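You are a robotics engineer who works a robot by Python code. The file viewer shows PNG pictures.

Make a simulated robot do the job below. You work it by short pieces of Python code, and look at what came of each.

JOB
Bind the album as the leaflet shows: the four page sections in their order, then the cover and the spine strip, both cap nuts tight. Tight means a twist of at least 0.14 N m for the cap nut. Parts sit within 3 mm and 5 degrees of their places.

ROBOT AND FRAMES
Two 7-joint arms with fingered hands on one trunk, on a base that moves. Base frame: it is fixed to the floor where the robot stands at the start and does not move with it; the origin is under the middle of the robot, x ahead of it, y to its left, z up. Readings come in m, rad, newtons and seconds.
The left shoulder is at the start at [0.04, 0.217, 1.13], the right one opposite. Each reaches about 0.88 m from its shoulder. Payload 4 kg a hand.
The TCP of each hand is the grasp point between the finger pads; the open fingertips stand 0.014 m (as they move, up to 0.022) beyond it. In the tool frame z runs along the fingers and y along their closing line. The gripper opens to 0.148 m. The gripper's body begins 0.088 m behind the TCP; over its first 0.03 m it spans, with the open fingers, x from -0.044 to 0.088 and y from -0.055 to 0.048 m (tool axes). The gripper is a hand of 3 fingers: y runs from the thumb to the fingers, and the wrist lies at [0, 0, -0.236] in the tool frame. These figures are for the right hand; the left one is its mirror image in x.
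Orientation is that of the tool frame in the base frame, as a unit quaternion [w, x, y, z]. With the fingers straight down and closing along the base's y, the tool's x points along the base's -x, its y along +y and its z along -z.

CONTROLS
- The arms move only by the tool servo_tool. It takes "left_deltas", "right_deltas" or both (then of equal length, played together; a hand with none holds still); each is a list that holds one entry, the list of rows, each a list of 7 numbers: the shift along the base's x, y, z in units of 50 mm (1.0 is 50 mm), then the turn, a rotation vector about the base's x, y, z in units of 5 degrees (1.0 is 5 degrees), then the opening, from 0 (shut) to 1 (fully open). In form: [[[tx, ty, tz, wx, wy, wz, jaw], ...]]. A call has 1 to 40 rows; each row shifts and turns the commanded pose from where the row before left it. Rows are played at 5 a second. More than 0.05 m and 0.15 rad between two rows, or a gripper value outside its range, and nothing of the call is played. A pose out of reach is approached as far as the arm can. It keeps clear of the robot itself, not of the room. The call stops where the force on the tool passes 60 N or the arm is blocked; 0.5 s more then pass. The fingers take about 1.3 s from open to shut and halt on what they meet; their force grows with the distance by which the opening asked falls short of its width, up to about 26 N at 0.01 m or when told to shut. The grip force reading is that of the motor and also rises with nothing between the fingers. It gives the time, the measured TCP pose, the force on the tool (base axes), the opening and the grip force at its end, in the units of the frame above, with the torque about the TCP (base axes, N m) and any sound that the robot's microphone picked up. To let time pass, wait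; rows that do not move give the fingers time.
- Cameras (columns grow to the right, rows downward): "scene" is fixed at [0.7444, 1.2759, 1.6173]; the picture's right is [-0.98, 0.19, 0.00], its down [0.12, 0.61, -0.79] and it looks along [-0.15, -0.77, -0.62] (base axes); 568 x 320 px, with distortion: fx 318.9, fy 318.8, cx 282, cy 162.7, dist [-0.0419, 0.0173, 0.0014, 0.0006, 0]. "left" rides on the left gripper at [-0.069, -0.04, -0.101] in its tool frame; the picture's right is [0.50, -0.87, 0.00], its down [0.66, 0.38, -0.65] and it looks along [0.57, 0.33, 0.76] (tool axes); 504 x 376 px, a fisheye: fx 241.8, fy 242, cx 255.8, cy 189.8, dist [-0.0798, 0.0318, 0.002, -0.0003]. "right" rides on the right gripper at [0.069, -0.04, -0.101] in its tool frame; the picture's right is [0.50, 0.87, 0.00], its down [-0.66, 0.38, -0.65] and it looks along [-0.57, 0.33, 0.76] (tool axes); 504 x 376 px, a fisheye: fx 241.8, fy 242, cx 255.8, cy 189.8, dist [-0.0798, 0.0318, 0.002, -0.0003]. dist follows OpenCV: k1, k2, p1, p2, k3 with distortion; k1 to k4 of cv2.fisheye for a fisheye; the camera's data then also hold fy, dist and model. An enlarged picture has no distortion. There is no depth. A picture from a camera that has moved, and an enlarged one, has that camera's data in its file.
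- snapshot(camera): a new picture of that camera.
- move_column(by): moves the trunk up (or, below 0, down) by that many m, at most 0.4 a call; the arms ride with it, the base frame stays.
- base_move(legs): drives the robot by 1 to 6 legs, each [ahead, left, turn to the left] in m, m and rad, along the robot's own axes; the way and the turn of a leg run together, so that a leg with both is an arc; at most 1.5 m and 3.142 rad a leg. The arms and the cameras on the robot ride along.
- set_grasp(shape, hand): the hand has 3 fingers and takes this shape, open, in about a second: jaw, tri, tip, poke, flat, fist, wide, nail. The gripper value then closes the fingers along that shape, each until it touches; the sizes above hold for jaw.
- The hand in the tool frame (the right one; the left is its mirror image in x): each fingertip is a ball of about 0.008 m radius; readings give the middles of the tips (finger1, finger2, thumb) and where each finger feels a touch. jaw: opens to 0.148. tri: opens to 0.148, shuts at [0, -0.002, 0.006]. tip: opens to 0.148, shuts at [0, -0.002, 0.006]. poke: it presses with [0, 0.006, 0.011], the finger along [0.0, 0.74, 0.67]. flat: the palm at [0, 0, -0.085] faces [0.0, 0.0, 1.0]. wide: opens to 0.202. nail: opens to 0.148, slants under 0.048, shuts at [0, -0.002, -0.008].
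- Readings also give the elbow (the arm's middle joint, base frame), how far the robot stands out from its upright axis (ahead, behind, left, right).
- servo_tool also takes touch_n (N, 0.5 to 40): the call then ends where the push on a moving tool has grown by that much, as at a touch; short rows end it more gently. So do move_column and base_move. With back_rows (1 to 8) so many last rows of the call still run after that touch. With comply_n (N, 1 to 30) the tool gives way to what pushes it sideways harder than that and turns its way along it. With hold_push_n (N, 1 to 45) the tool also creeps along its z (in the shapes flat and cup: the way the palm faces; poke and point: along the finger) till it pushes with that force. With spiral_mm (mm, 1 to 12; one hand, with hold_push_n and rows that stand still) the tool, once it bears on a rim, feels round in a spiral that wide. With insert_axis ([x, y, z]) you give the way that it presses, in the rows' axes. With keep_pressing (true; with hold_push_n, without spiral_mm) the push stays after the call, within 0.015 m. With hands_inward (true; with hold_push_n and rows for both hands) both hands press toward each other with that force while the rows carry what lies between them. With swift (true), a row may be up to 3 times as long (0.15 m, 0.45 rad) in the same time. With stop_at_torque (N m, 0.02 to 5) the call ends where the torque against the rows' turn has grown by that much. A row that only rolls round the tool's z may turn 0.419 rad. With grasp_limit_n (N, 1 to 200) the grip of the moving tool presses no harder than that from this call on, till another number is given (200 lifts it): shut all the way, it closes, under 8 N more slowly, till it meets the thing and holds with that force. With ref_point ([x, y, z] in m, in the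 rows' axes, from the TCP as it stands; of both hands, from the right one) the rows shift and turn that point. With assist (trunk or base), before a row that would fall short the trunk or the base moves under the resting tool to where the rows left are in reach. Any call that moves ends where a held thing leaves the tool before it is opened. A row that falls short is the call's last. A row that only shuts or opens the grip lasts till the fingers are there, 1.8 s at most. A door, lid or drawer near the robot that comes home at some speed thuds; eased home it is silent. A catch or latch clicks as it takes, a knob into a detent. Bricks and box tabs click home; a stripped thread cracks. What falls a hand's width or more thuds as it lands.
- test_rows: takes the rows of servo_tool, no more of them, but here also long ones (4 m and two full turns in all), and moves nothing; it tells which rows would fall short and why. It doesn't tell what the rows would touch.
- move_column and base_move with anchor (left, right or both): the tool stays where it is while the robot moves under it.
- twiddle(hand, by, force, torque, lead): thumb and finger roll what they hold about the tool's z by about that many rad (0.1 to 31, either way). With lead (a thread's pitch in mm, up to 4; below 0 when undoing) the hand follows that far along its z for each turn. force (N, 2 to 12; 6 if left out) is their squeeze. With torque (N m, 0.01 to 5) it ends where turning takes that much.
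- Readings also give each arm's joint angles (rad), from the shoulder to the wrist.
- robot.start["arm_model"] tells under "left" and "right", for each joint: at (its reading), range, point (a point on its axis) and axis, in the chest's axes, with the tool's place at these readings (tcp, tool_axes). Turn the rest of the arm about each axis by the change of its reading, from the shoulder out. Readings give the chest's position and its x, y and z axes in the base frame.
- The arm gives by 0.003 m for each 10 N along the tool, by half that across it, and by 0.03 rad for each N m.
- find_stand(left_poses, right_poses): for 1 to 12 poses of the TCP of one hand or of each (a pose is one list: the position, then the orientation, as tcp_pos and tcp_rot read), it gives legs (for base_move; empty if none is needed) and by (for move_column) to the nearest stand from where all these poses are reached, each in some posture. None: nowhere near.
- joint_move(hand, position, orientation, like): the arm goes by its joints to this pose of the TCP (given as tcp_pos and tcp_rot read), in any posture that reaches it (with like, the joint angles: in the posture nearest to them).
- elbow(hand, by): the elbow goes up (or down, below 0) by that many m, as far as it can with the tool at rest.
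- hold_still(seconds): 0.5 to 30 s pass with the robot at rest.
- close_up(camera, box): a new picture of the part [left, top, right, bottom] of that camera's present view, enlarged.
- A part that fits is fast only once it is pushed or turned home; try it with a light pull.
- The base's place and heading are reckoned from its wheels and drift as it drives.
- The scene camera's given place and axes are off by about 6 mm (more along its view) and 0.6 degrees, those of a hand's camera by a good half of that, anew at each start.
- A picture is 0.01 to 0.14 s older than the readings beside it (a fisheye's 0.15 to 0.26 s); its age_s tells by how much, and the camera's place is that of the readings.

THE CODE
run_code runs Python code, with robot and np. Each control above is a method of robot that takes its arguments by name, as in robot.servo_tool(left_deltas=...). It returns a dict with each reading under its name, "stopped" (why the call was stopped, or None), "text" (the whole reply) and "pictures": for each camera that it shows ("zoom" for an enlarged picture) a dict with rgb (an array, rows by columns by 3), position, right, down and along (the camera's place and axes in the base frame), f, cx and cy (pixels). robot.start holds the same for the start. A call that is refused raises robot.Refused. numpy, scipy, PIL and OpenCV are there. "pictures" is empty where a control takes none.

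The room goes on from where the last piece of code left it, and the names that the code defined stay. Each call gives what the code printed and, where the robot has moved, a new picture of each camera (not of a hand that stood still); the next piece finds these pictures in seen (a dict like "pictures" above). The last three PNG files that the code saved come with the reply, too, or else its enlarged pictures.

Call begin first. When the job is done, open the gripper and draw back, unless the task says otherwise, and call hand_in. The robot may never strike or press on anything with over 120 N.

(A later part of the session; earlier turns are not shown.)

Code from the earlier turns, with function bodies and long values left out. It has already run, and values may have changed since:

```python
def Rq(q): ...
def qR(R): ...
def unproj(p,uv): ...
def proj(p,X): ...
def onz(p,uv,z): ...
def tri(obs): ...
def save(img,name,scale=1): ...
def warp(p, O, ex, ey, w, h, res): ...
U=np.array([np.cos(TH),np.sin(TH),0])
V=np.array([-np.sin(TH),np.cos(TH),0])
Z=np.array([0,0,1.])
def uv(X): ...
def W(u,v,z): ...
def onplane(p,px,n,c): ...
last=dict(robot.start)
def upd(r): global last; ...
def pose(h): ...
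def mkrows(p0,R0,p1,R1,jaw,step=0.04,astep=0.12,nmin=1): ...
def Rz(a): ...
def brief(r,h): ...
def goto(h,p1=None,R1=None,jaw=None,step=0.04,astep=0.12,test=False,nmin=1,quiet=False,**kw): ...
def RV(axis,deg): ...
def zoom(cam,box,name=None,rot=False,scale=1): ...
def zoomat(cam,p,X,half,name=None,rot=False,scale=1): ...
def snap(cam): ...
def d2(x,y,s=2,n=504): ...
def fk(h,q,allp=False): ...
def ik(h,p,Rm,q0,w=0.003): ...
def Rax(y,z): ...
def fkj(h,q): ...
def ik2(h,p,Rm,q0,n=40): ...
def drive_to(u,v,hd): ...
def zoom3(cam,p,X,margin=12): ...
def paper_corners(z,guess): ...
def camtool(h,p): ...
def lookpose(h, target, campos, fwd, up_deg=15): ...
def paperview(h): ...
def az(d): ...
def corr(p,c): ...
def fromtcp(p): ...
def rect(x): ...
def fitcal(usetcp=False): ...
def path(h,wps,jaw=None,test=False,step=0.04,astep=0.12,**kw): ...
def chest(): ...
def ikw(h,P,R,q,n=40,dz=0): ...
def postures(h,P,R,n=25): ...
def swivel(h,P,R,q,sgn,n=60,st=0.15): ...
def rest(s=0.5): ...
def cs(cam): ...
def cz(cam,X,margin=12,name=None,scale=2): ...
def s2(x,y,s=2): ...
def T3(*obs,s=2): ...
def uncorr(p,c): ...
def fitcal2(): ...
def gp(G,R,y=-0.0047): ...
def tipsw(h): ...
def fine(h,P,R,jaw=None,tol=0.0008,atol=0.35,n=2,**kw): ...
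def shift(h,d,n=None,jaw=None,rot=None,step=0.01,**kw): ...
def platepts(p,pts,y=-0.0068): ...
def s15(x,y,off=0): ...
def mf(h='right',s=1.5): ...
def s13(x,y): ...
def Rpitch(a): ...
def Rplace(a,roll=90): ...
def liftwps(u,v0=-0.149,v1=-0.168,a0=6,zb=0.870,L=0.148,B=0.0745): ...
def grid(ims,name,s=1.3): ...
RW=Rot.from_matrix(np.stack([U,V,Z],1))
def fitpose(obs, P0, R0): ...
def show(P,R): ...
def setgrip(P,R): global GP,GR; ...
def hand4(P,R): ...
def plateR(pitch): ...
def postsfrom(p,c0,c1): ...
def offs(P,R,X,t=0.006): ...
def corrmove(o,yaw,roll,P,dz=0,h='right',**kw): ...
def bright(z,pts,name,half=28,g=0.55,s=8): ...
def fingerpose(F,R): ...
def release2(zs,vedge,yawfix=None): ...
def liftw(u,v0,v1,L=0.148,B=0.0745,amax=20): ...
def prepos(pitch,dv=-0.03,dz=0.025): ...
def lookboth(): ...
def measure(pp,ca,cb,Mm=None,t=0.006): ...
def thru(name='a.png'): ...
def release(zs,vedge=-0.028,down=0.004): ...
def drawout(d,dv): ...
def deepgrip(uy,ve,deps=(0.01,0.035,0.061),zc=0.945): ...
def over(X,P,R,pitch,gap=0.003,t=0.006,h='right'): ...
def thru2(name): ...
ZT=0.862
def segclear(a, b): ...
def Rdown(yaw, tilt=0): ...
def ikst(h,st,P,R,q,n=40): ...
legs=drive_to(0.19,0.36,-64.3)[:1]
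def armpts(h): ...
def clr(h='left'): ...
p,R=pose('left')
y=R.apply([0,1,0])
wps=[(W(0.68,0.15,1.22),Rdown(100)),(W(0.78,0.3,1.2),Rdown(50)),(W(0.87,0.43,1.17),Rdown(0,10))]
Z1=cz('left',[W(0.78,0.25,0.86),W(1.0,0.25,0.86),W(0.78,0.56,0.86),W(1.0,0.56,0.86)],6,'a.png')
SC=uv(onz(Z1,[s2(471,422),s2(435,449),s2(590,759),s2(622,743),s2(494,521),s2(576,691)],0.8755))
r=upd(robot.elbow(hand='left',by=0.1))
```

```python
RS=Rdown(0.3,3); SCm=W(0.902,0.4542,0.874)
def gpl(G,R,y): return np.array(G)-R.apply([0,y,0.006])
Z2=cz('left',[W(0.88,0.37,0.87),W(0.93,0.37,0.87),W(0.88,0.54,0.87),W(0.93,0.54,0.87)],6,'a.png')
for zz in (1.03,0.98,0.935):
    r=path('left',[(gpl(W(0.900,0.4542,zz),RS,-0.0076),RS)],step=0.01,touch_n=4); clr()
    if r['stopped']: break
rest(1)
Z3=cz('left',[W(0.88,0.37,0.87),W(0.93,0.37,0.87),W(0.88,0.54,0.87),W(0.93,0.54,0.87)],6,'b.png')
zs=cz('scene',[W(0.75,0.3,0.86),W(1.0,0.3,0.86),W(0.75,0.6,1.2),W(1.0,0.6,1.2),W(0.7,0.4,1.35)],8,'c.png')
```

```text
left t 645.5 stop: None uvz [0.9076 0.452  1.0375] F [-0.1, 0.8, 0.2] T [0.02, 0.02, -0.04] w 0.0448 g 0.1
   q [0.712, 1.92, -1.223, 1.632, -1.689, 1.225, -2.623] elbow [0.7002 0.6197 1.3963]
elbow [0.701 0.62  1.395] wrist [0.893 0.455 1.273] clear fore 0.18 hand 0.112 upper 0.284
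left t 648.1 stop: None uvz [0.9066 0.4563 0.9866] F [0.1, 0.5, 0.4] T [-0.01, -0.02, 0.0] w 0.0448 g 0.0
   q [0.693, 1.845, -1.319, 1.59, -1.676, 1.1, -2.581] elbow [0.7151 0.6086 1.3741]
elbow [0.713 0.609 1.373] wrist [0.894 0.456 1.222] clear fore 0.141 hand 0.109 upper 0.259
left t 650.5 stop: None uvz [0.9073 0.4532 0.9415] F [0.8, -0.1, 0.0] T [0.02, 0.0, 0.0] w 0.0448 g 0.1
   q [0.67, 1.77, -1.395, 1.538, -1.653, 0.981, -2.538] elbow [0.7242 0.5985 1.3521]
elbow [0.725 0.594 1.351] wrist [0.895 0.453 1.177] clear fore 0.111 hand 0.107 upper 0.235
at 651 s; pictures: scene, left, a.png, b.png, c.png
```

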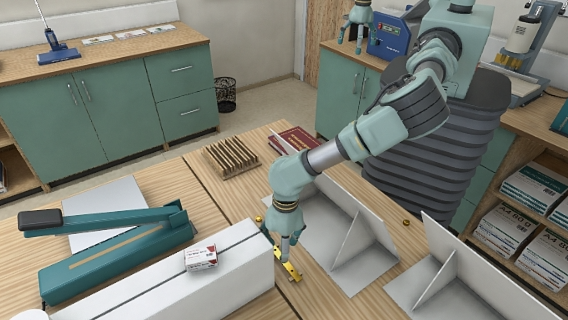

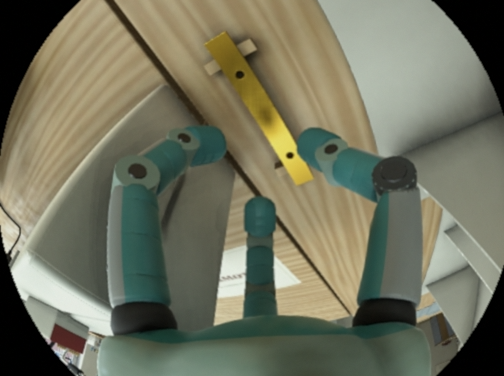

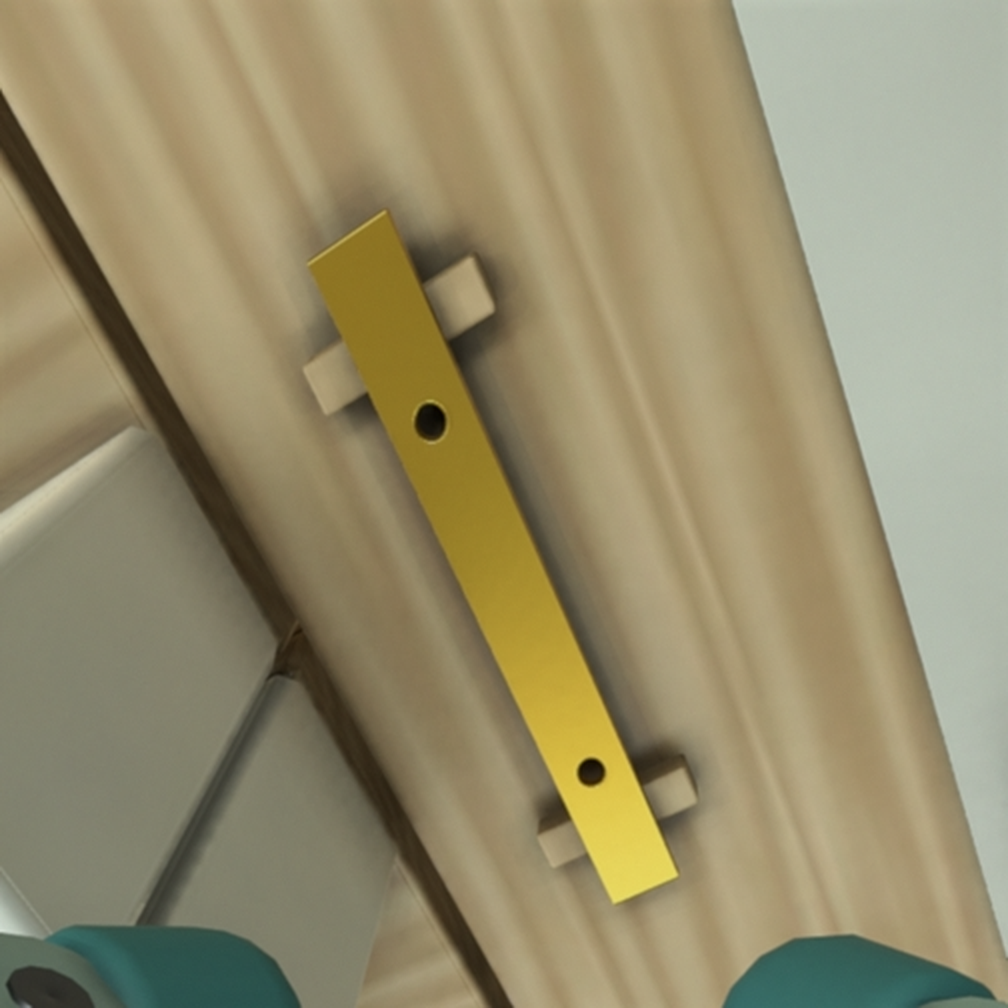

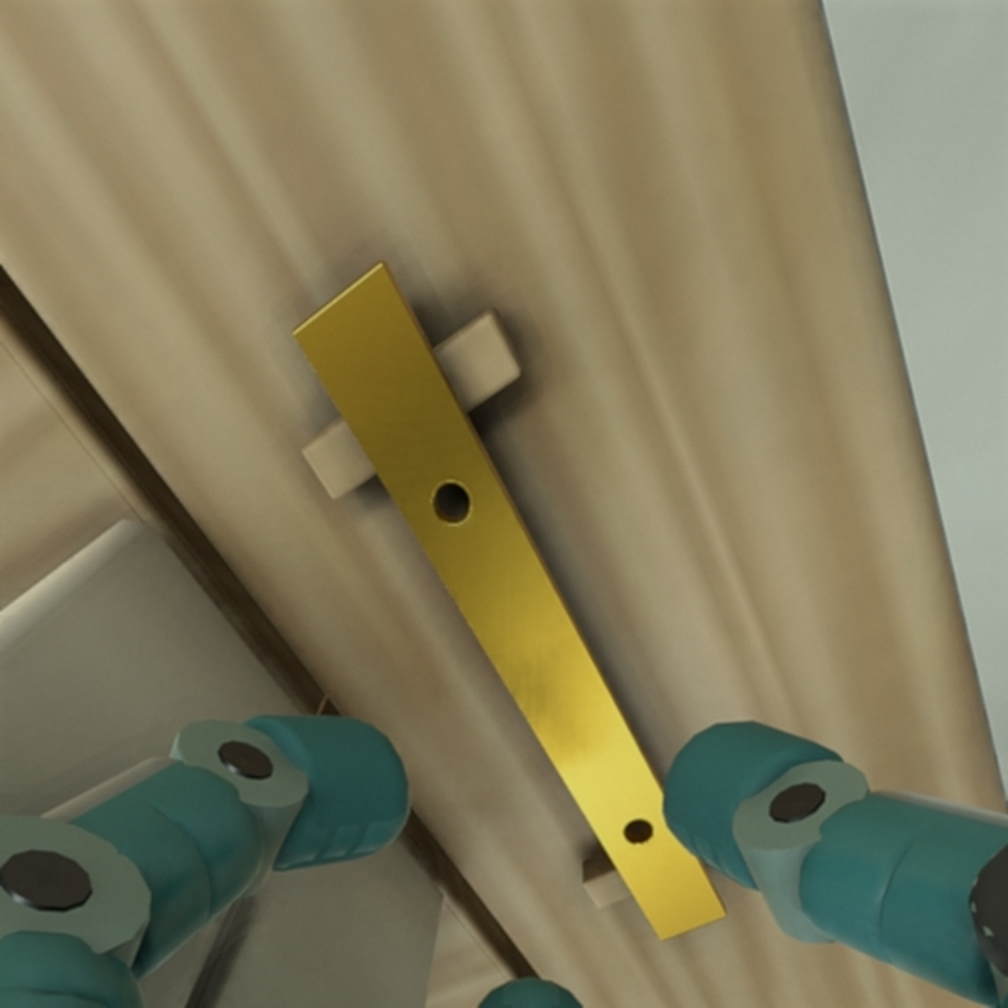

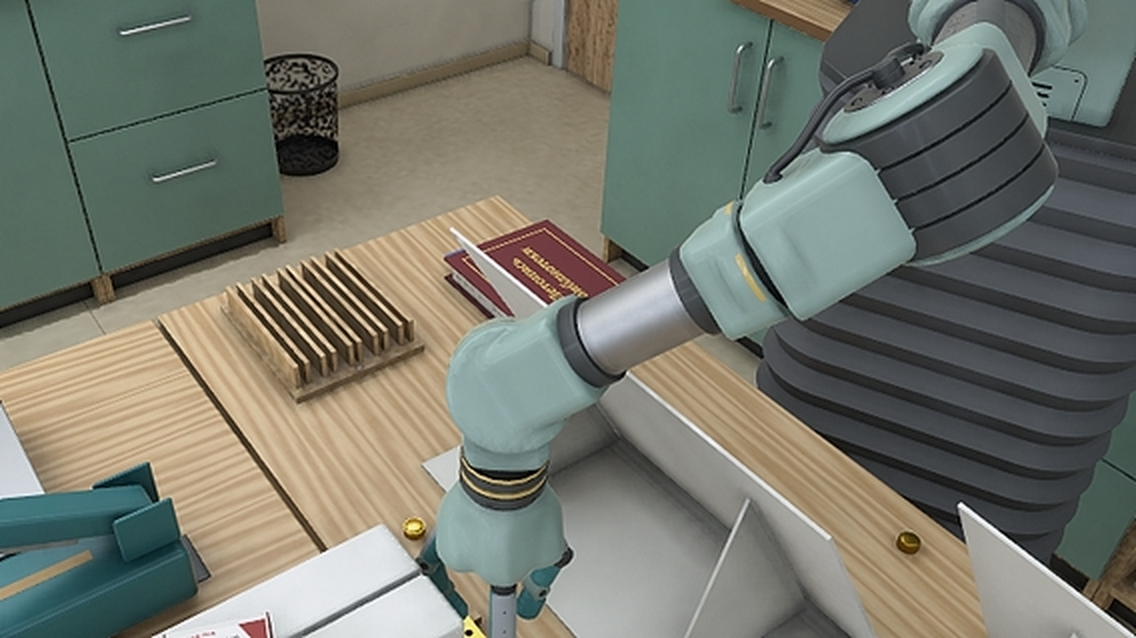

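```python
for c1,c2,c3 in [((494,521),(430.5,421),(451.5,502)),((576,691),(591,772),(638.5,831)),((471,422),(386,208),(383,262)),((435,449),(308,263),(293,332)),((590,759),(614,904),(663,940)),((622,743),(679,875),(726,915))]:
    print(*T3((Z1,c1),(Z2,c2),(Z3,c3)))
for zz in (0.872,0.875):
    q_=uv(onz(Z3,[s2(451.5,502),s2(638.5,831),s2(383,262),s2(293,332),s2(663,940),s2(726,915),s2(434,503),s2(469,501)],zz)); print(zz,q_[:2].mean(0),np.linalg.norm(q_[0]-q_[1]),q_[2:6].round(4).tolist(),np.linalg.norm(q_[6]-q_[7]))
print('block top',*T3((Z2,(475,254)),(Z3,(494,309))),*T3((Z2,(303,369)),(Z3,(302,452))))
print('box',*T3((Z2,(135,427)),(Z3,(128,520))))
print(uv(tipsw('left')))
```

```text
[0.9019 0.4133 0.8788] [0.0009, 0.0012, 0.0004]
[0.9019 0.4928 0.8763] [0.0008, 0.001, 0.0003]
[0.8949 0.3803 0.8686] [0.001, 0.0014, 0.0004]
[0.9116 0.3805 0.8744] [0.0009, 0.0012, 0.0004]
[0.9103 0.5263 0.8759] [0.0008, 0.0011, 0.0004]
[0.893  0.5266 0.875 ] [0.0011, 0.0012, 0.0003]
0.872 [0.9029 0.4553 0.872 ] 0.08109247923745183 [[0.8942, 0.3808, 0.872], [0.9122, 0.3808, 0.872], [0.911, 0.5299, 0.872], [0.8936, 0.5294, 0.872]] 0.006413670455256481
0.875 [0.9023 0.4541 0.875 ] 0.07966145887032192 [[0.8937, 0.3809, 0.875], [0.9114, 0.3809, 0.875], [0.9102, 0.5274, 0.875], [0.8931, 0.5269, 0.875]] 0.006300489884926966
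block top [0.8736 0.3896 0.9542] [0.0007, 0.0007] [0.9233 0.3944 0.8681] [0.0008, 0.0008]
box [0.9634 0.3871 0.8619] [0.0008, 0.0008]
[[0.9227 0.4272 0.9354]
 [0.9229 0.4789 0.9361]
 [0.8783 0.4531 0.9341]]
at 651 s; pictures: none, as the robot has not moved
```

```python
G=W(0.9022,0.4543,0.8738)
r=path('left',[(gpl(G+0.02*Z,RS,-0.0076),RS)],step=0.008,touch_n=3); clr()
fine('left',gpl(G+0.012*Z,RS,-0.0076),RS,touch_n=3)
fine('left',gpl(G,RS,-0.0076),RS,touch_n=3); clr(); print(uv(tipsw('left')),mf('left'))
bst=[W(0.88,0.37,0.87),W(0.93,0.37,0.87),W(0.88,0.54,0.87),W(0.93,0.54,0.87)]
Z4=cz('left',bst,6,'a.png')
```

```text
left t 653.6 stop: None uvz [0.9114 0.4551 0.8987] F [0.6, -0.3, 0.3] T [0.01, 0.0, -0.04] w 0.0448 g 0.0
   q [0.641, 1.695, -1.459, 1.466, -1.606, 0.864, -2.524] elbow [0.7341 0.5831 1.3292]
elbow [0.735 0.581 1.327] wrist [0.897 0.456 1.135] clear fore 0.088 hand 0.108 upper 0.209
left at [0.9102 0.4544 0.8913] err mm [ 0.7  0.1 -0.9] deg [ 0.06  0.01 -0.09] F [0.1, 0.0, 0.8]
left at [0.9091 0.455  0.8803] err mm [-0.4  0.7  0.1] deg [-0.17  0.14 -0.09] F [-0.6, -0.1, 0.2]
elbow [0.738 0.574 1.316] wrist [0.896 0.456 1.116] clear fore 0.077 hand 0.106 upper 0.197
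[[0.9244 0.429  0.8745]
 [0.9247 0.4807 0.8748]
 [0.88   0.4549 0.873 ]] [ 0.0469 -0.1944 -0.17  ]
at 662 s; pictures: scene, left, a.png
```

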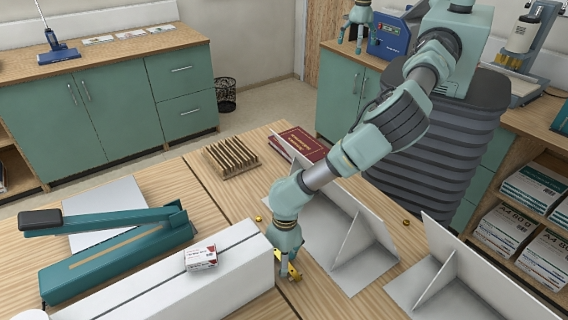

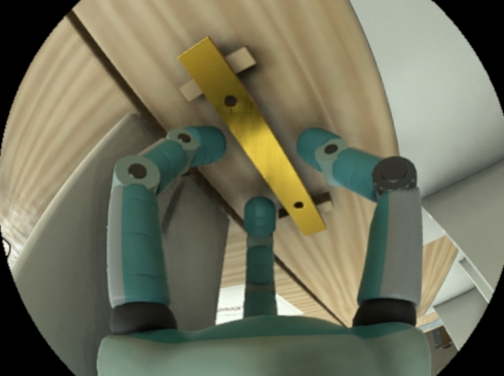

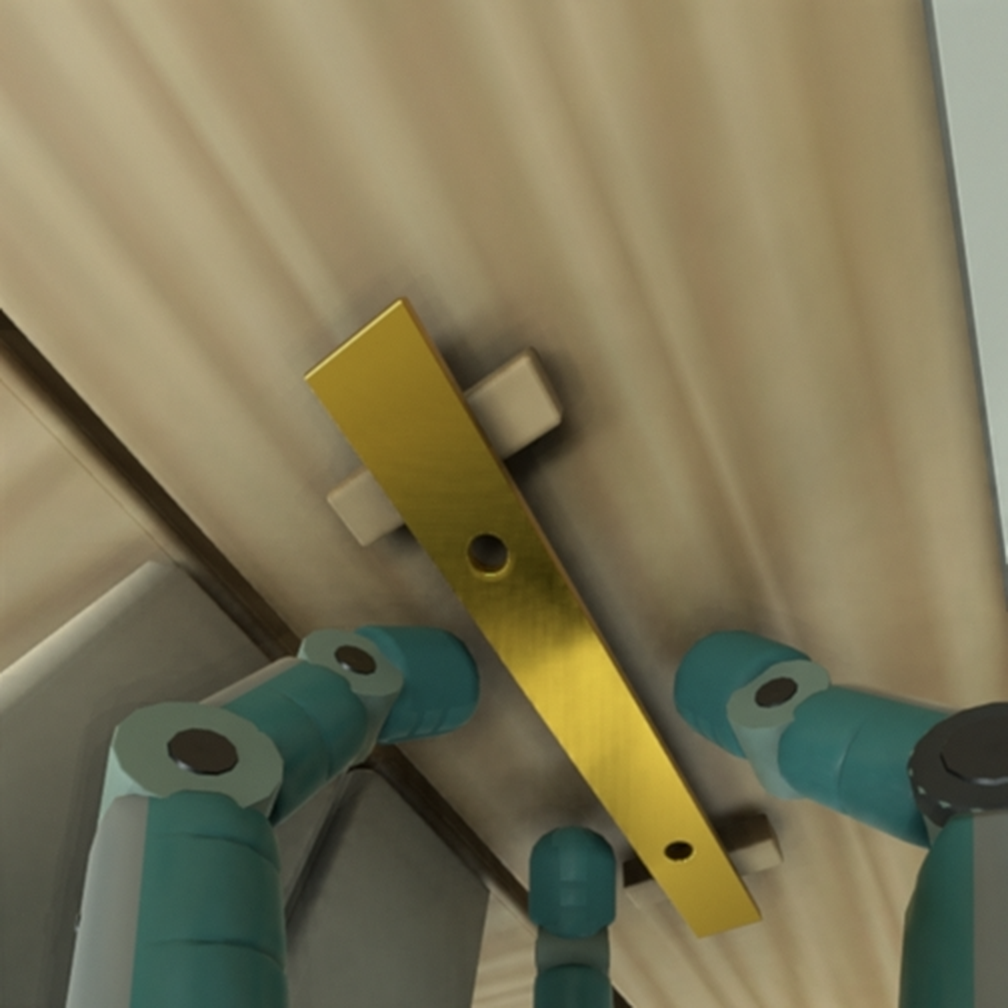

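```python
r=shift('left',W(-0.0015,-0.0005,-0.0003),n=2,jaw=0.23,grasp_limit_n=10)
r=shift('left',[0,0,0],n=3,jaw=0.155); print(r['left_fingertips'])
rest(); Z5=cz('left',bst,6,'a.png')
r=shift('left',W(-0.001,0,0.012),n=5); print(mf('left'),last['left_fingertips'],last['left_finger_force'])
Z6=cz('left',[b+0.012*Z for b in bst],6,'b.png')
```

```text
left t 663.0 stop: None uvz [0.9084 0.4533 0.8816] F [0.4, 0.0, 0.1] T [-0.01, 0.01, 0.02] w 0.032 g 0.1
left t 664.6 stop: None uvz [0.9087 0.4532 0.8826] F [0.2, 0.2, 4.1] T [-0.01, 0.04, 0.06] w 0.0246 g 3.0
    left_touch: [[-0.0128, 0.0027, 0.0112], [0.0127, 0.0035, 0.0108], [-0.0002, -0.0146, 0.0093]]
[[-0.0113, 0.0079, 0.0038], [0.0133, 0.0078, 0.0042], [-0.0002, -0.0194, 0.0046]]
left t 666.6 stop: stopped in row 5 (left hand): the held thing left the tool; the commanded pose is now the measured one uvz [0.9064 0.4542 0.8892] F [0.6, 0.0, 0.6] T [0.0, -0.05, 0.01] w 0.023 g 0.1
[-0.117  -0.0694  0.17  ] [[-0.0169, 0.0105, 0.0063], [0.0165, 0.0087, 0.0059], [-0.0002, -0.0198, 0.0055]] 0.1
at 668 s; pictures: scene, left, a.png, b.png
```

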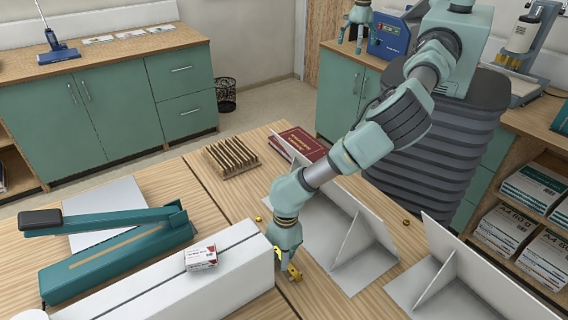

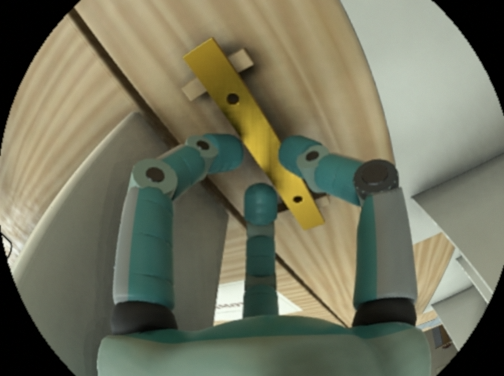

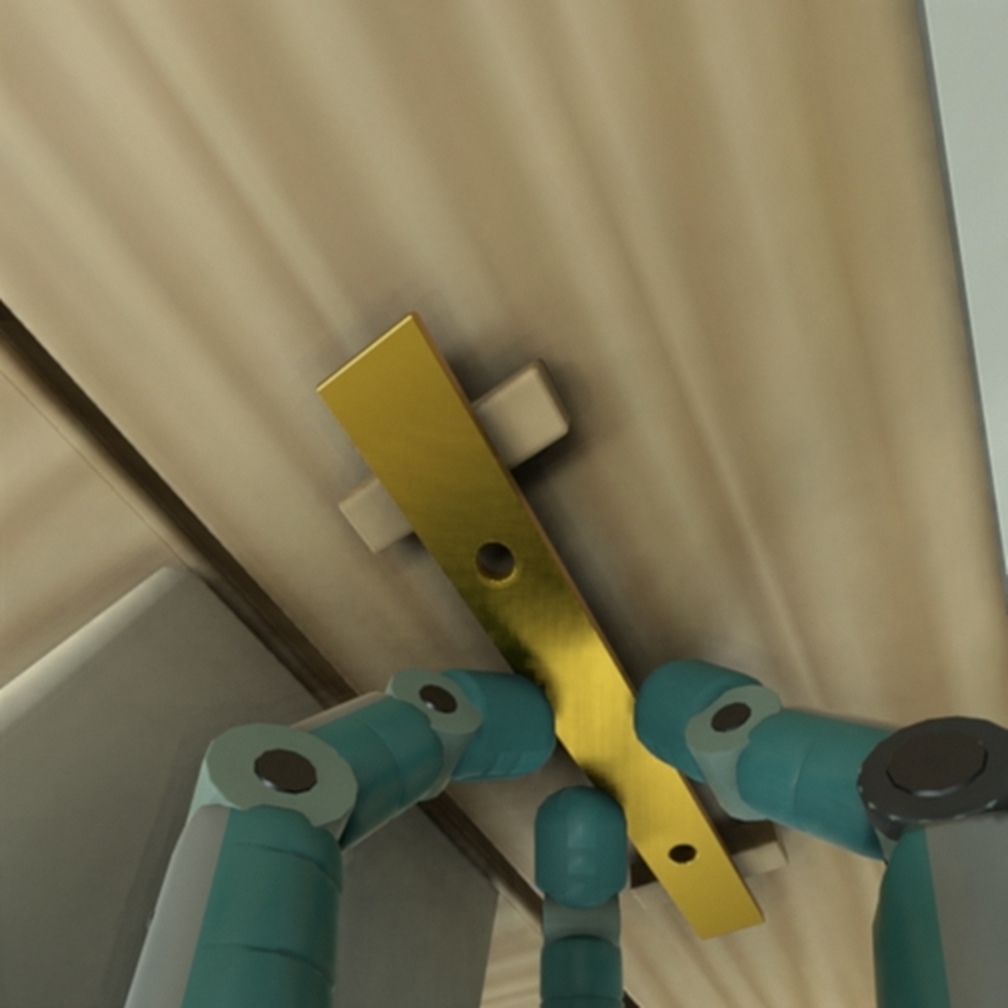

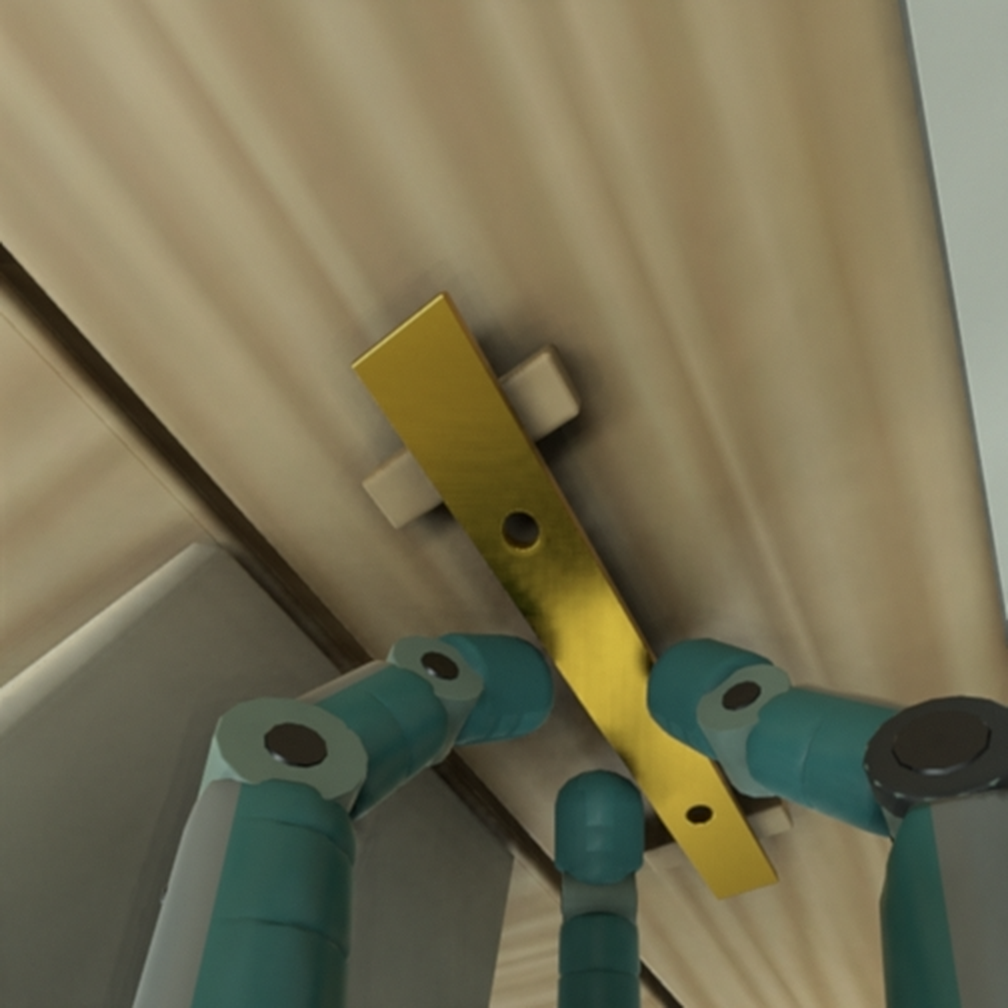

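```python
r=shift('left',[0,0,0],n=2,jaw=0.27)
G=W(0.9022,0.4543,0.8703)
fine('left',gpl(G+0.005*Z,RS,-0.007),RS,touch_n=3)
fine('left',gpl(G,RS,-0.007),RS,touch_n=2.5); clr(); print(uv(tipsw('left')),mf('left'),last['left_touch'] if 'left_touch' in last else None); print([l for l in last['text'].split('\n') if 'touch' in l])
```

```text
left t 669.1 stop: None uvz [0.9063 0.4534 0.8888] F [0.2, 0.7, 0.9] T [0.0, 0.0, 0.01] w 0.0389 g 0.2
left at [0.9088 0.4548 0.8818] err mm [-0.1  0.5  0.1] deg [-0.1   0.04 -0.09] F [0.0, 0.1, -0.3]
STOP stopped in row 2 (left hand): the force on the tool changed by as much as was asked; the commanded pose now lies on the row's line, as far along as the tool got
left at [0.909  0.4552 0.8777] err mm [0.1 0.8 1. ] deg [-0.08  0.2   0.23] F [0.7, -0.3, 0.8]
elbow [0.739 0.572 1.313] wrist [0.897 0.456 1.113] clear fore 0.076 hand 0.108 upper 0.195
[[0.9238 0.4311 0.8729]
 [0.9234 0.4802 0.873 ]
 [0.8807 0.4542 0.8702]] [ 0.0282 -0.415   1.46  ] [None, None, [0.0003, -0.0305, 0.0147]]
['left_touch: [-, -, [0.0003, -0.0305, 0.0147]]']
at 677 s; pictures: scene, left
```

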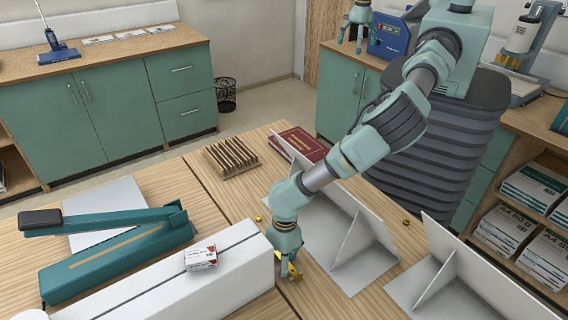

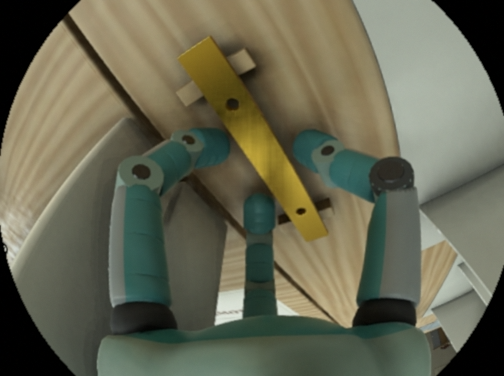

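```python
RS1=Rdown(0.3,0.8)
fine('left',gpl(W(0.9022,0.4543,0.8712),RS1,-0.0065),RS1,touch_n=3,tol=0.0005); print(uv(tipsw('left')),mf('left'))
r=shift('left',[0,0,0],n=2,jaw=0.21)
r=shift('left',[0,0,0],n=3,jaw=0.11); print(r['left_fingertips'],mf('left'))
Z5=cz('left',bst,6,'a.png')
```

```text
left at [0.9081 0.4536 0.8785] err mm [-0.5 -0.7  1.2] deg [-0.13 -0.25 -0.09] F [0.3, -0.3, 0.5]
[[0.9227 0.4294 0.8733]
 [0.9225 0.4785 0.8733]
 [0.8804 0.4535 0.8721]] [ 0.0212  0.0998 -0.1   ]
left t 683.6 stop: None uvz [0.9079 0.4536 0.8788] F [-0.2, -0.7, 0.5] T [-0.02, 0.0, 0.03] w 0.0298 g 1.3
    left_touch: [[-0.0178, 0.0039, 0.0057], [0.018, 0.0026, 0.0053], [-0.0008, -0.0154, 0.0042]]
left t 684.7 stop: None uvz [0.908  0.4535 0.8787] F [1.1, 0.2, 0.4] T [0.0, 0.02, 0.01] w 0.0248 g 11.0
    left_touch: [[-0.01, 0.0023, 0.0024], [0.0111, 0.0024, 0.0038], [0.001, -0.0164, 0.0052]]
[[-0.0097, 0.0085, 0.0026], [0.012, 0.0085, 0.0033], [-0.0001, -0.0219, 0.0055]] [-0.0798  0.1433  0.32  ]
at 686 s; pictures: scene, left, a.png
```

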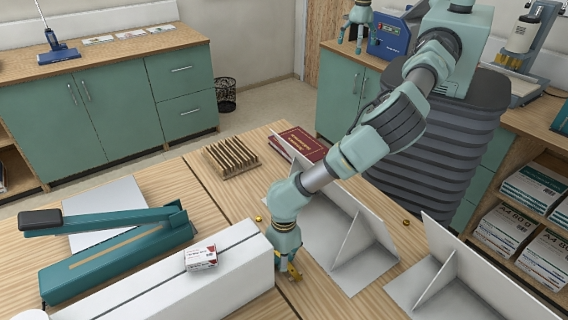

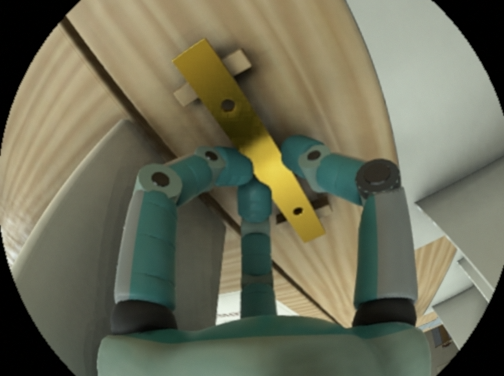

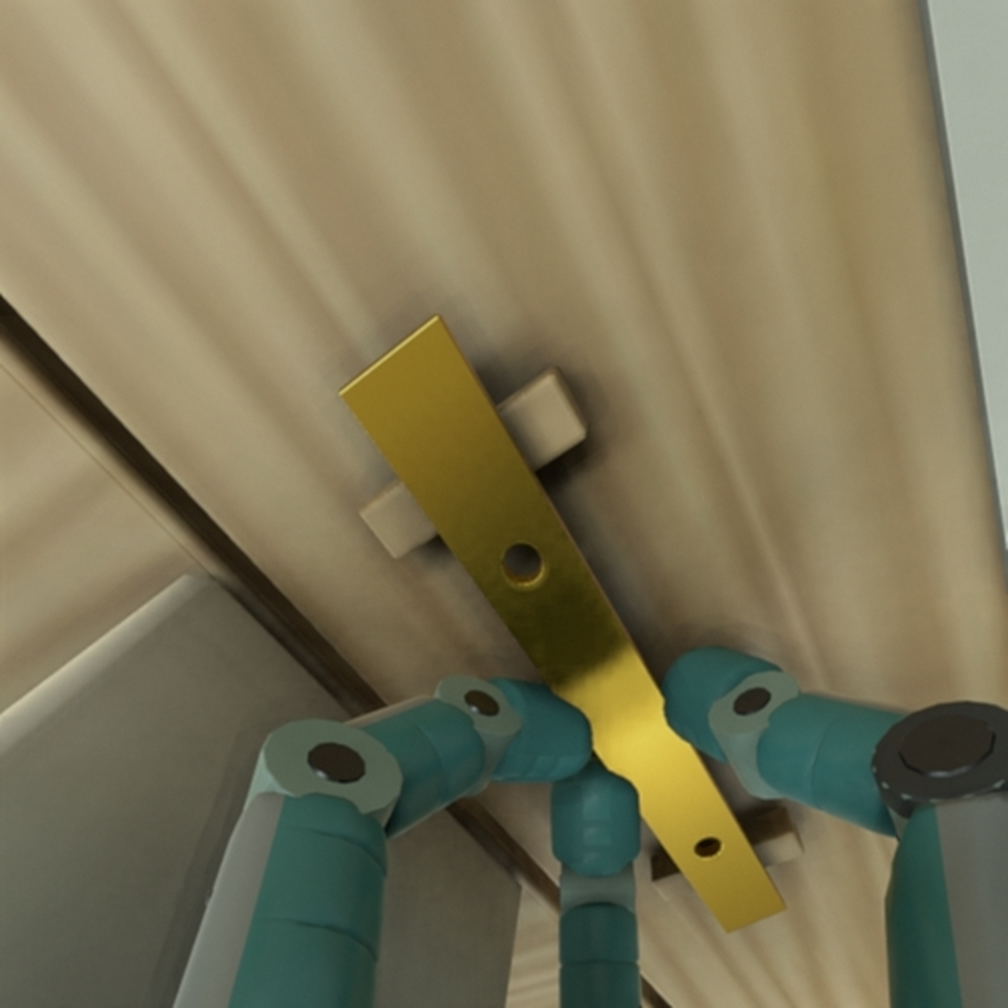

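```python
r=shift('left',W(-0.002,0,0.02),n=6); print(mf('left'),last['left_fingertips'],last['left_finger_force'],last.get('left_touch'))
Z6=cz('left',[b+0.022*Z for b in bst],6,'b.png')
zs=cz('scene',[W(0.87,0.37,0.89),W(0.92,0.55,0.89),W(0.87,0.55,0.86),W(0.92,0.37,0.93)],8,'c.png')
```

```text
left t 687.8 stop: None uvz [0.9069 0.4534 0.8963] F [0.6, 0.1, -0.7] T [-0.03, 0.03, 0.0] w 0.0241 g 10.0
    left_touch: [[-0.0078, 0.0029, 0.0031], [0.0083, 0.0042, 0.0033], [-0.0003, -0.0145, 0.005]]
[ 0.1259 -0.0869 -1.02  ] [[-0.0074, 0.0093, 0.0022], [0.0083, 0.0082, 0.0021], [-0.0007, -0.0211, 0.0057]] 10.3 [[-0.0082, 0.0023, 0.0027], [0.0081, 0.0033, 0.0026], [0.0004, -0.0149, 0.0048]]
at 689 s; pictures: scene, left, b.png, c.png
```

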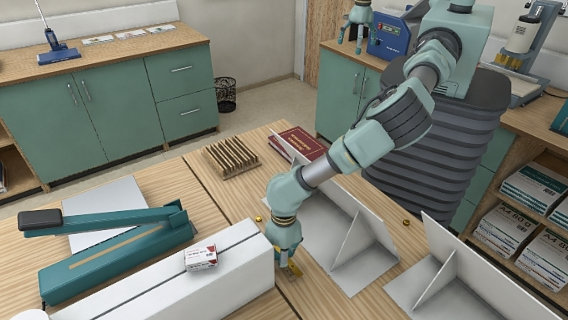

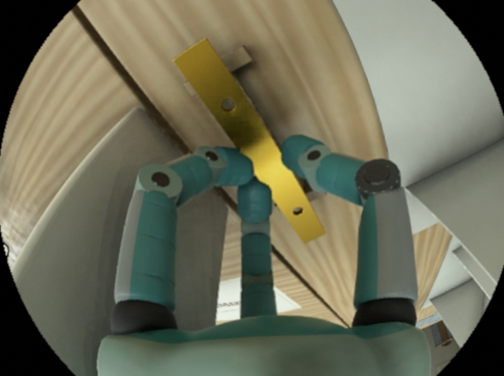

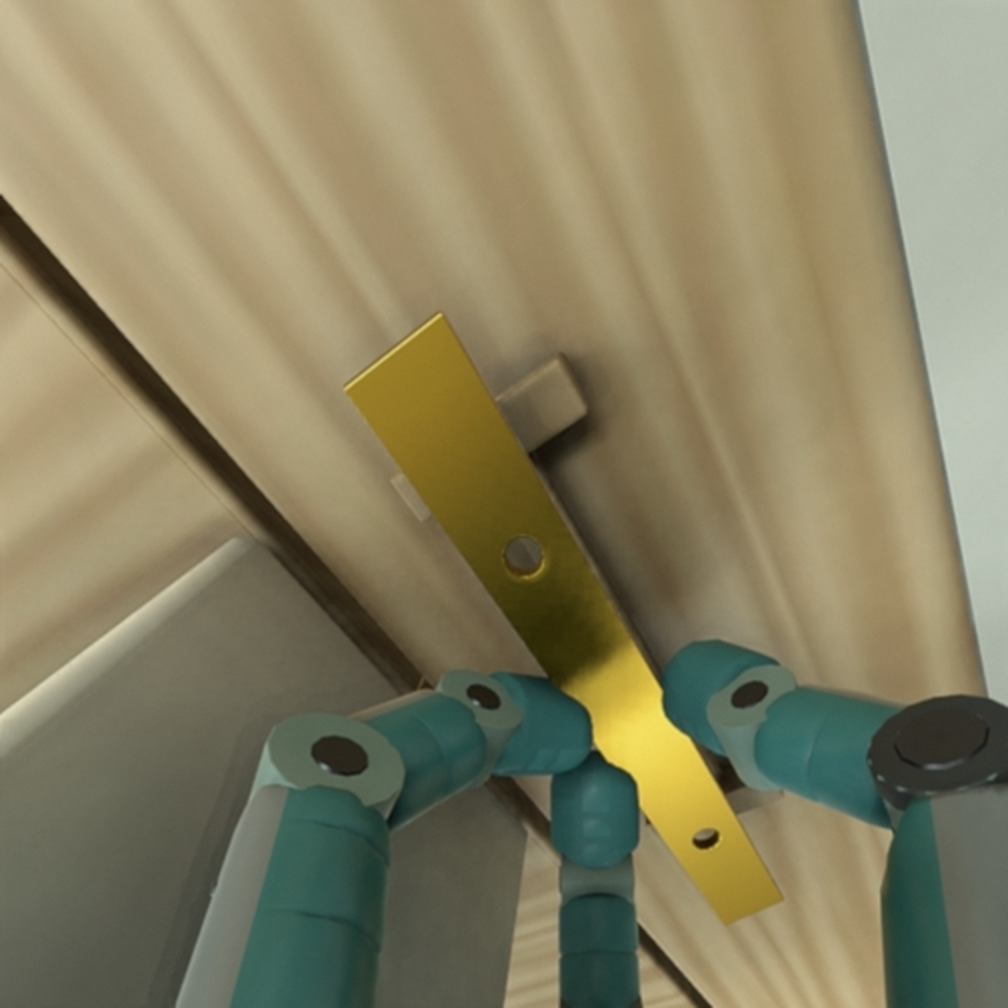

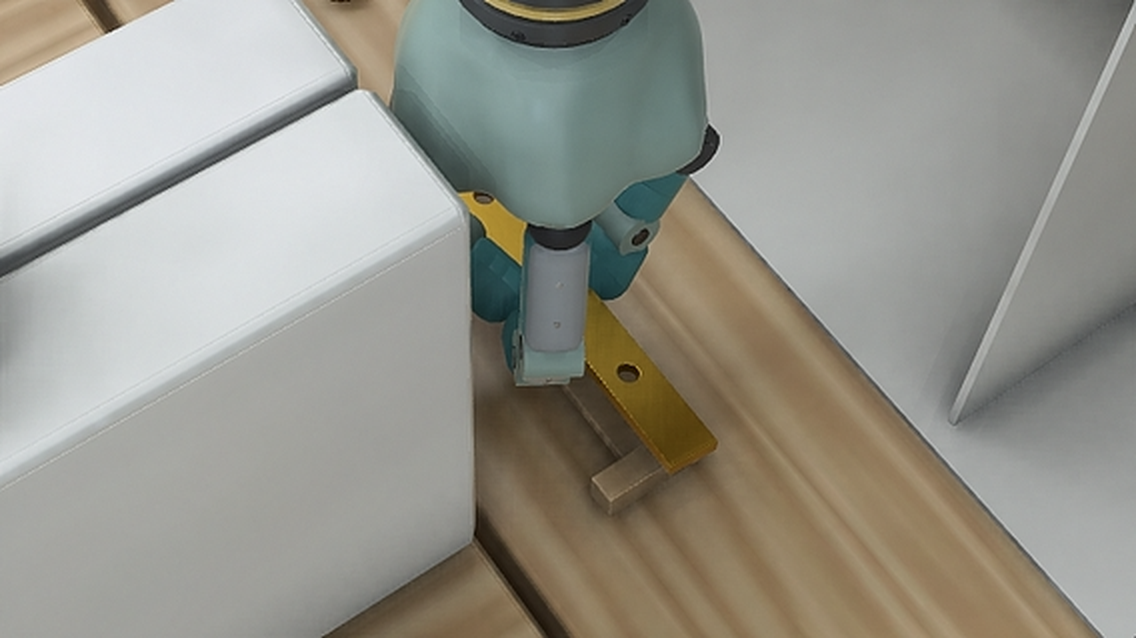

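```python
SL,SW=0.0735,0.0089
def stripobs(z,cs_): # holes near,far ; near corners thumb side, finger side ; far corners finger side, thumb side
    ms=[(-0.04,0,0),(0.04,0,0),(-SL,SW,0),(-SL,-SW,0),(SL,-SW,0),(SL,SW,0)]
    return [(z,s2(*c),m) for c,m in zip(cs_,ms) if c]
R0s=Rz(90)*RW
for z_,cs_ in ((Z3,[(451.5,502),(638.5,831),(383,262),(293,332),(663,940),(726,915)]),(Z6,[(523,557),(706,838),(443,312),(343,388),(730,925),(783,901)])):
    P,R,res=fitpose(stripobs(z_,cs_),W(0.902,0.454,0.885),R0s); print(uv(P),(RW.inv()*R).as_euler('ZYX',degrees=True).round(2),res.round(2))
T,Q=pose('left'); SP=Q.inv().apply(P-T); SR=Q.inv()*R; print(SP,SR.as_matrix())
for zz in (0.97,1.08,1.19):
    r=path('left',[(W(0.902,0.452,zz),Rdown(0.3+(zz-0.9)*40,2))],step=0.012,touch_n=5); clr()
    if r['stopped']: break
```

```text
[0.9023 0.4544 0.8743] [90.3   0.1  -0.53] [ 0.14 -0.07  0.04 -0.06 -0.06 -0.05 -0.02  0.12 -0.35  0.06  0.23 -0.01]
[0.9003 0.4539 0.8922] [90.17 -0.53 -9.15] [ 0.26 -0.23  0.28  0.19 -0.27 -0.03  0.11  0.16 -0.85  0.26  0.43 -0.36]
[ 0.0005 -0.0068  0.0041] [[ 0.9999  0.0034 -0.0096]
 [ 0.002  -0.9899 -0.142 ]
 [-0.0099  0.142  -0.9898]]
left t 692.8 stop: None uvz [0.9024 0.4529 0.9693] F [0.0, -0.1, -0.9] T [-0.01, -0.03, 0.0] w 0.0241 g 10.0
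   q [0.635, 1.822, -1.314, 1.58, -1.639, 1.051, -2.524] elbow [0.7197 0.6024 1.3683]
elbow [0.719 0.601 1.368] wrist [0.894 0.453 1.205] clear fore 0.129 hand 0.107 upper 0.253
left t 697.6 stop: None uvz [0.9001 0.4523 1.0812] F [0.2, -0.1, -1.1] T [0.02, -0.01, -0.02] w 0.0244 g 10.1
   q [0.658, 1.977, -1.103, 1.644, -1.653, 1.34, -2.564] elbow [0.6905 0.6231 1.4204]
elbow [0.691 0.624 1.419] wrist [0.891 0.455 1.317] clear fore 0.217 hand 0.108 upper 0.31
left t 702.5 stop: None uvz [0.904  0.4506 1.1904] F [-0.3, 0.1, -0.4] T [0.0, -0.02, -0.02] w 0.0244 g 9.9
   q [0.545, 2.098, -0.815, 1.573, -1.632, 1.625, -2.67] elbow [0.6703 0.6181 1.4645]
elbow [0.672 0.619 1.465] wrist [0.894 0.451 1.426] clear fore 0.314 hand 0.131 upper 0.353
at 703 s; pictures: scene, left
```

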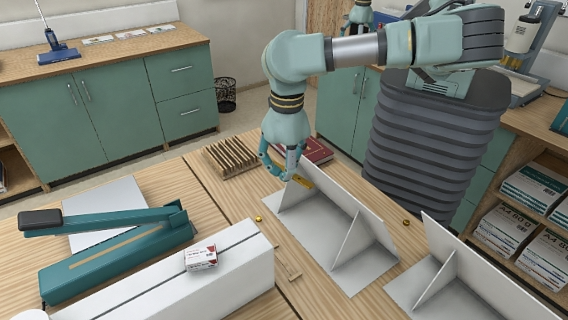

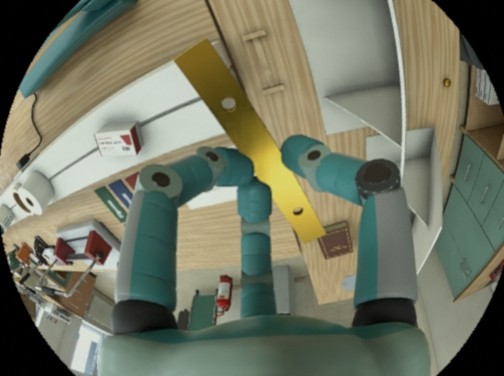

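```python
def strip4(P,yaw=0.0):
    R=Rz(180+yaw)*RW; Q=R*SR.inv(); return np.array(P)-Q.apply(SP),Q
PMid=W(0.557,0.166,0.9037)
wps=[(W(0.8,0.28,1.2),Rdown(45)),(W(0.66,0.15,1.17),Rdown(80)),strip4(PMid+0.15*Z),strip4(PMid+0.05*Z)]
path('left',wps+[strip4(PMid)],test=True)
for w in wps[:3]:
    r=path('left',[w],step=0.02,astep=0.08,touch_n=None) if False else path('left',[w],step=0.02,astep=0.08); clr()
    if r['stopped']: break
```

```text
10 left hand would fall short: row 8, 10 (row 8: joint 4 at its end (1 is at the shoulder); short by 0.015 m and 0.017 rad; another posture of the arm reaches the last pose; with assist the robot looks for a place from which the rows are in reach)
left fingertips at the last pose, as now bent (base frame): [[0.446, 0.389, 0.904], [0.431, 0.384, 0.903], [0.451, 0.359, 0.904]]
left t 705.3 stop: None uvz [0.7995 0.2787 1.1987] F [-0.4, 0.3, -1.3] T [0.02, -0.03, 0.04] w 0.0243 g 9.9
   q [0.105, 1.97, -0.099, 1.892, -1.733, 1.756, -1.522] elbow [0.7142 0.5494 1.4547]
elbow [0.718 0.548 1.455] wrist [0.798 0.28  1.435] clear fore 0.31 hand 0.074 upper 0.33
left t 707.9 stop: None uvz [0.6608 0.1527 1.1702] F [0.4, -0.1, -0.2] T [-0.03, -0.02, 0.0] w 0.0243 g 9.6
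   q [-0.548, 2.215, 0.517, 2.114, -1.56, 1.424, -0.225] elbow [0.7209 0.4112 1.4972]
elbow [0.723 0.409 1.498] wrist [0.659 0.152 1.407] clear fore 0.315 hand 0.146 upper 0.356
left t 710.0 stop: None uvz [0.5694 0.1696 1.0691] F [0.4, -0.6, -1.0] T [-0.01, -0.02, 0.01] w 0.0243 g 9.7
   q [-0.855, 2.225, 0.585, 2.524, -2.073, 1.122, 0.723] elbow [0.7438 0.3622 1.4505]
   off by [ 0.012  -0.0037  0.0123] 1.3 deg
elbow [0.742 0.361 1.451] wrist [0.566 0.202 1.303] clear fore 0.28 hand 0.169 upper 0.32
at 710 s; pictures: scene, left
```

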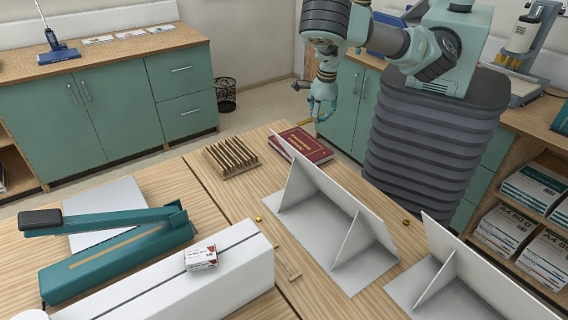

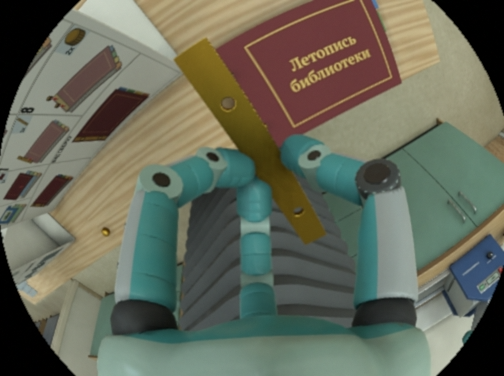

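```python
legs=drive_to(0.185,0.465,-64.4)[:1]; print(legs)
r=upd(robot.base_move(legs=legs,anchor='left')); print(r['stopped'],uv([*r['robot x, y, heading'][:2],0]),np.degrees(r['robot x, y, heading'][2])-23.3); brief(r,'left'); print(r['left_joint angles']); clr()
path('left',[strip4(PMid+0.1*Z),strip4(PMid+0.05*Z),strip4(PMid)],test=True)
for cp,a_ in [(W(0.40,0.08,1.08),25),(W(0.42,0.0,1.06),50),(W(0.36,0.16,1.1),5)]:
    RO=lookpose('right',PMid,cp,az(a_),18); print(uv(RO[0]),uv(RO[1].apply([0,0,1]))); path('right',[RO],test=True)
print(last['right_joint angles'],uv(last['right_tcp_pos']))
```

```text
[[-0.09157850253506045, 0.03519457488503864, 0.0]]
None [0.1861 0.4596 0.    ] -64.55296124941927
left t 712.8 stop: None uvz [0.5668 0.1696 1.0683] F [-0.7, 0.1, -0.8] T [0.01, 0.01, 0.03] w 0.0243 g 9.8
[-0.979, 2.414, 0.717, 2.201, -1.85, 1.056, 0.574]
elbow [0.71  0.386 1.454] wrist [0.564 0.201 1.302] clear fore 0.286 hand 0.171 upper 0.332
3 left hand would fall short: row 2, 3 (row 2: joint 1, 2 at its end (1 is at the shoulder); short by 0.012 m and 0.0 rad; another posture of the arm reaches the last pose; with assist the robot looks for a place from which the rows are in reach)
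left fingertips at the last pose, as now bent (base frame): [[0.446, 0.39, 0.904], [0.434, 0.385, 0.904], [0.452, 0.361, 0.904]]
[0.4986 0.1313 1.0185] [ 0.3216  0.2166 -0.9218]
4 every row is in reach
right fingertips at the last pose, as now bent (base frame): [[0.335, 0.339, 1.003], [0.455, 0.371, 1.042], [0.432, 0.253, 0.995]]
[0.4956 0.092  1.0159] [ 0.3259  0.403  -0.8552]
4 every row is in reach
right fingertips at the last pose, as now bent (base frame): [[0.349, 0.273, 0.992], [0.439, 0.346, 1.05], [0.473, 0.236, 0.991]]
[0.4706 0.1668 1.0378] [ 0.3814 -0.0197 -0.9242]
4 every row is in reach
right fingertips at the last pose, as now bent (base frame): [[0.308, 0.381, 1.014], [0.429, 0.375, 1.061], [0.369, 0.267, 1.022]]
[2.435, 0.525, -2.217, 2.236, -1.367, 1.264, 1.096] [0.2099 0.0762 1.1965]
at 713 s; pictures: scene, right
```

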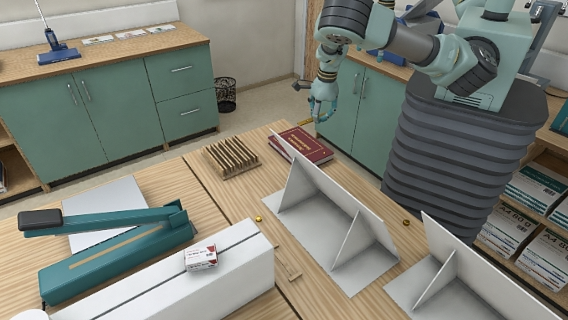

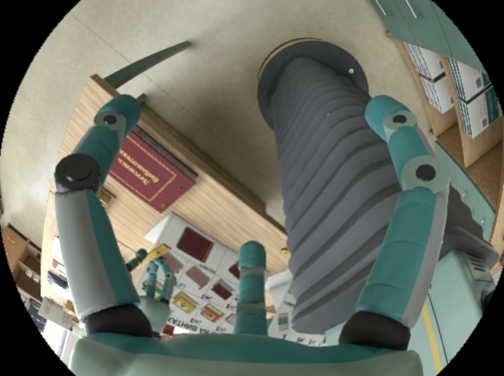

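```python
r=upd(robot.move_column(by=-0.09,anchor='left')); brief(r,'left'); print(r['left_joint angles']); clr()
r=upd(robot.move_column(by=-0.10,touch_n=5)); brief(r,'left'); print(r['left_joint angles'],r['chest position']); clr()
path('left',[strip4(PMid+0.03*Z),strip4(PMid-0.01*Z)],test=True)
RO=lookpose('right',PMid,W(0.33,0.03,1.03),az(30),18); print(uv(RO[0]),uv(RO[1].apply([0,0,1]))); path('right',[RO],test=True)
```

```text
left t 714.8 stop: None uvz [0.5666 0.1705 1.0693] F [-0.2, 0.1, -1.2] T [0.03, 0.01, -0.03] w 0.0238 g 10.2
[-0.773, 2.393, 0.78, 2.168, -1.616, 1.218, 0.351]
elbow [0.698 0.423 1.412] wrist [0.564 0.202 1.303] clear fore 0.28 hand 0.172 upper 0.292
left t 721.5 stop: None uvz [0.5678 0.1698 0.9694] F [-1.1, -0.4, -1.2] T [0.03, 0.03, 0.01] w 0.0238 g 9.2
[-0.775, 2.395, 0.78, 2.166, -1.618, 1.218, 0.353] [-0.0095, 0.4939, 1.1254]
elbow [0.699 0.422 1.312] wrist [0.564 0.201 1.204] clear fore 0.202 hand 0.124 upper 0.207
2 every row is in reach
left fingertips at the last pose, as now bent (base frame): [[0.445, 0.39, 0.894], [0.433, 0.384, 0.893], [0.451, 0.36, 0.893]]
[0.4376 0.0938 1.0082] [ 0.5632  0.3542 -0.7465]
3 every row is in reach
right fingertips at the last pose, as now bent (base frame): [[0.299, 0.281, 0.982], [0.403, 0.307, 1.054], [0.402, 0.203, 0.977]]
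at 722 s; pictures: scene, right, left
```

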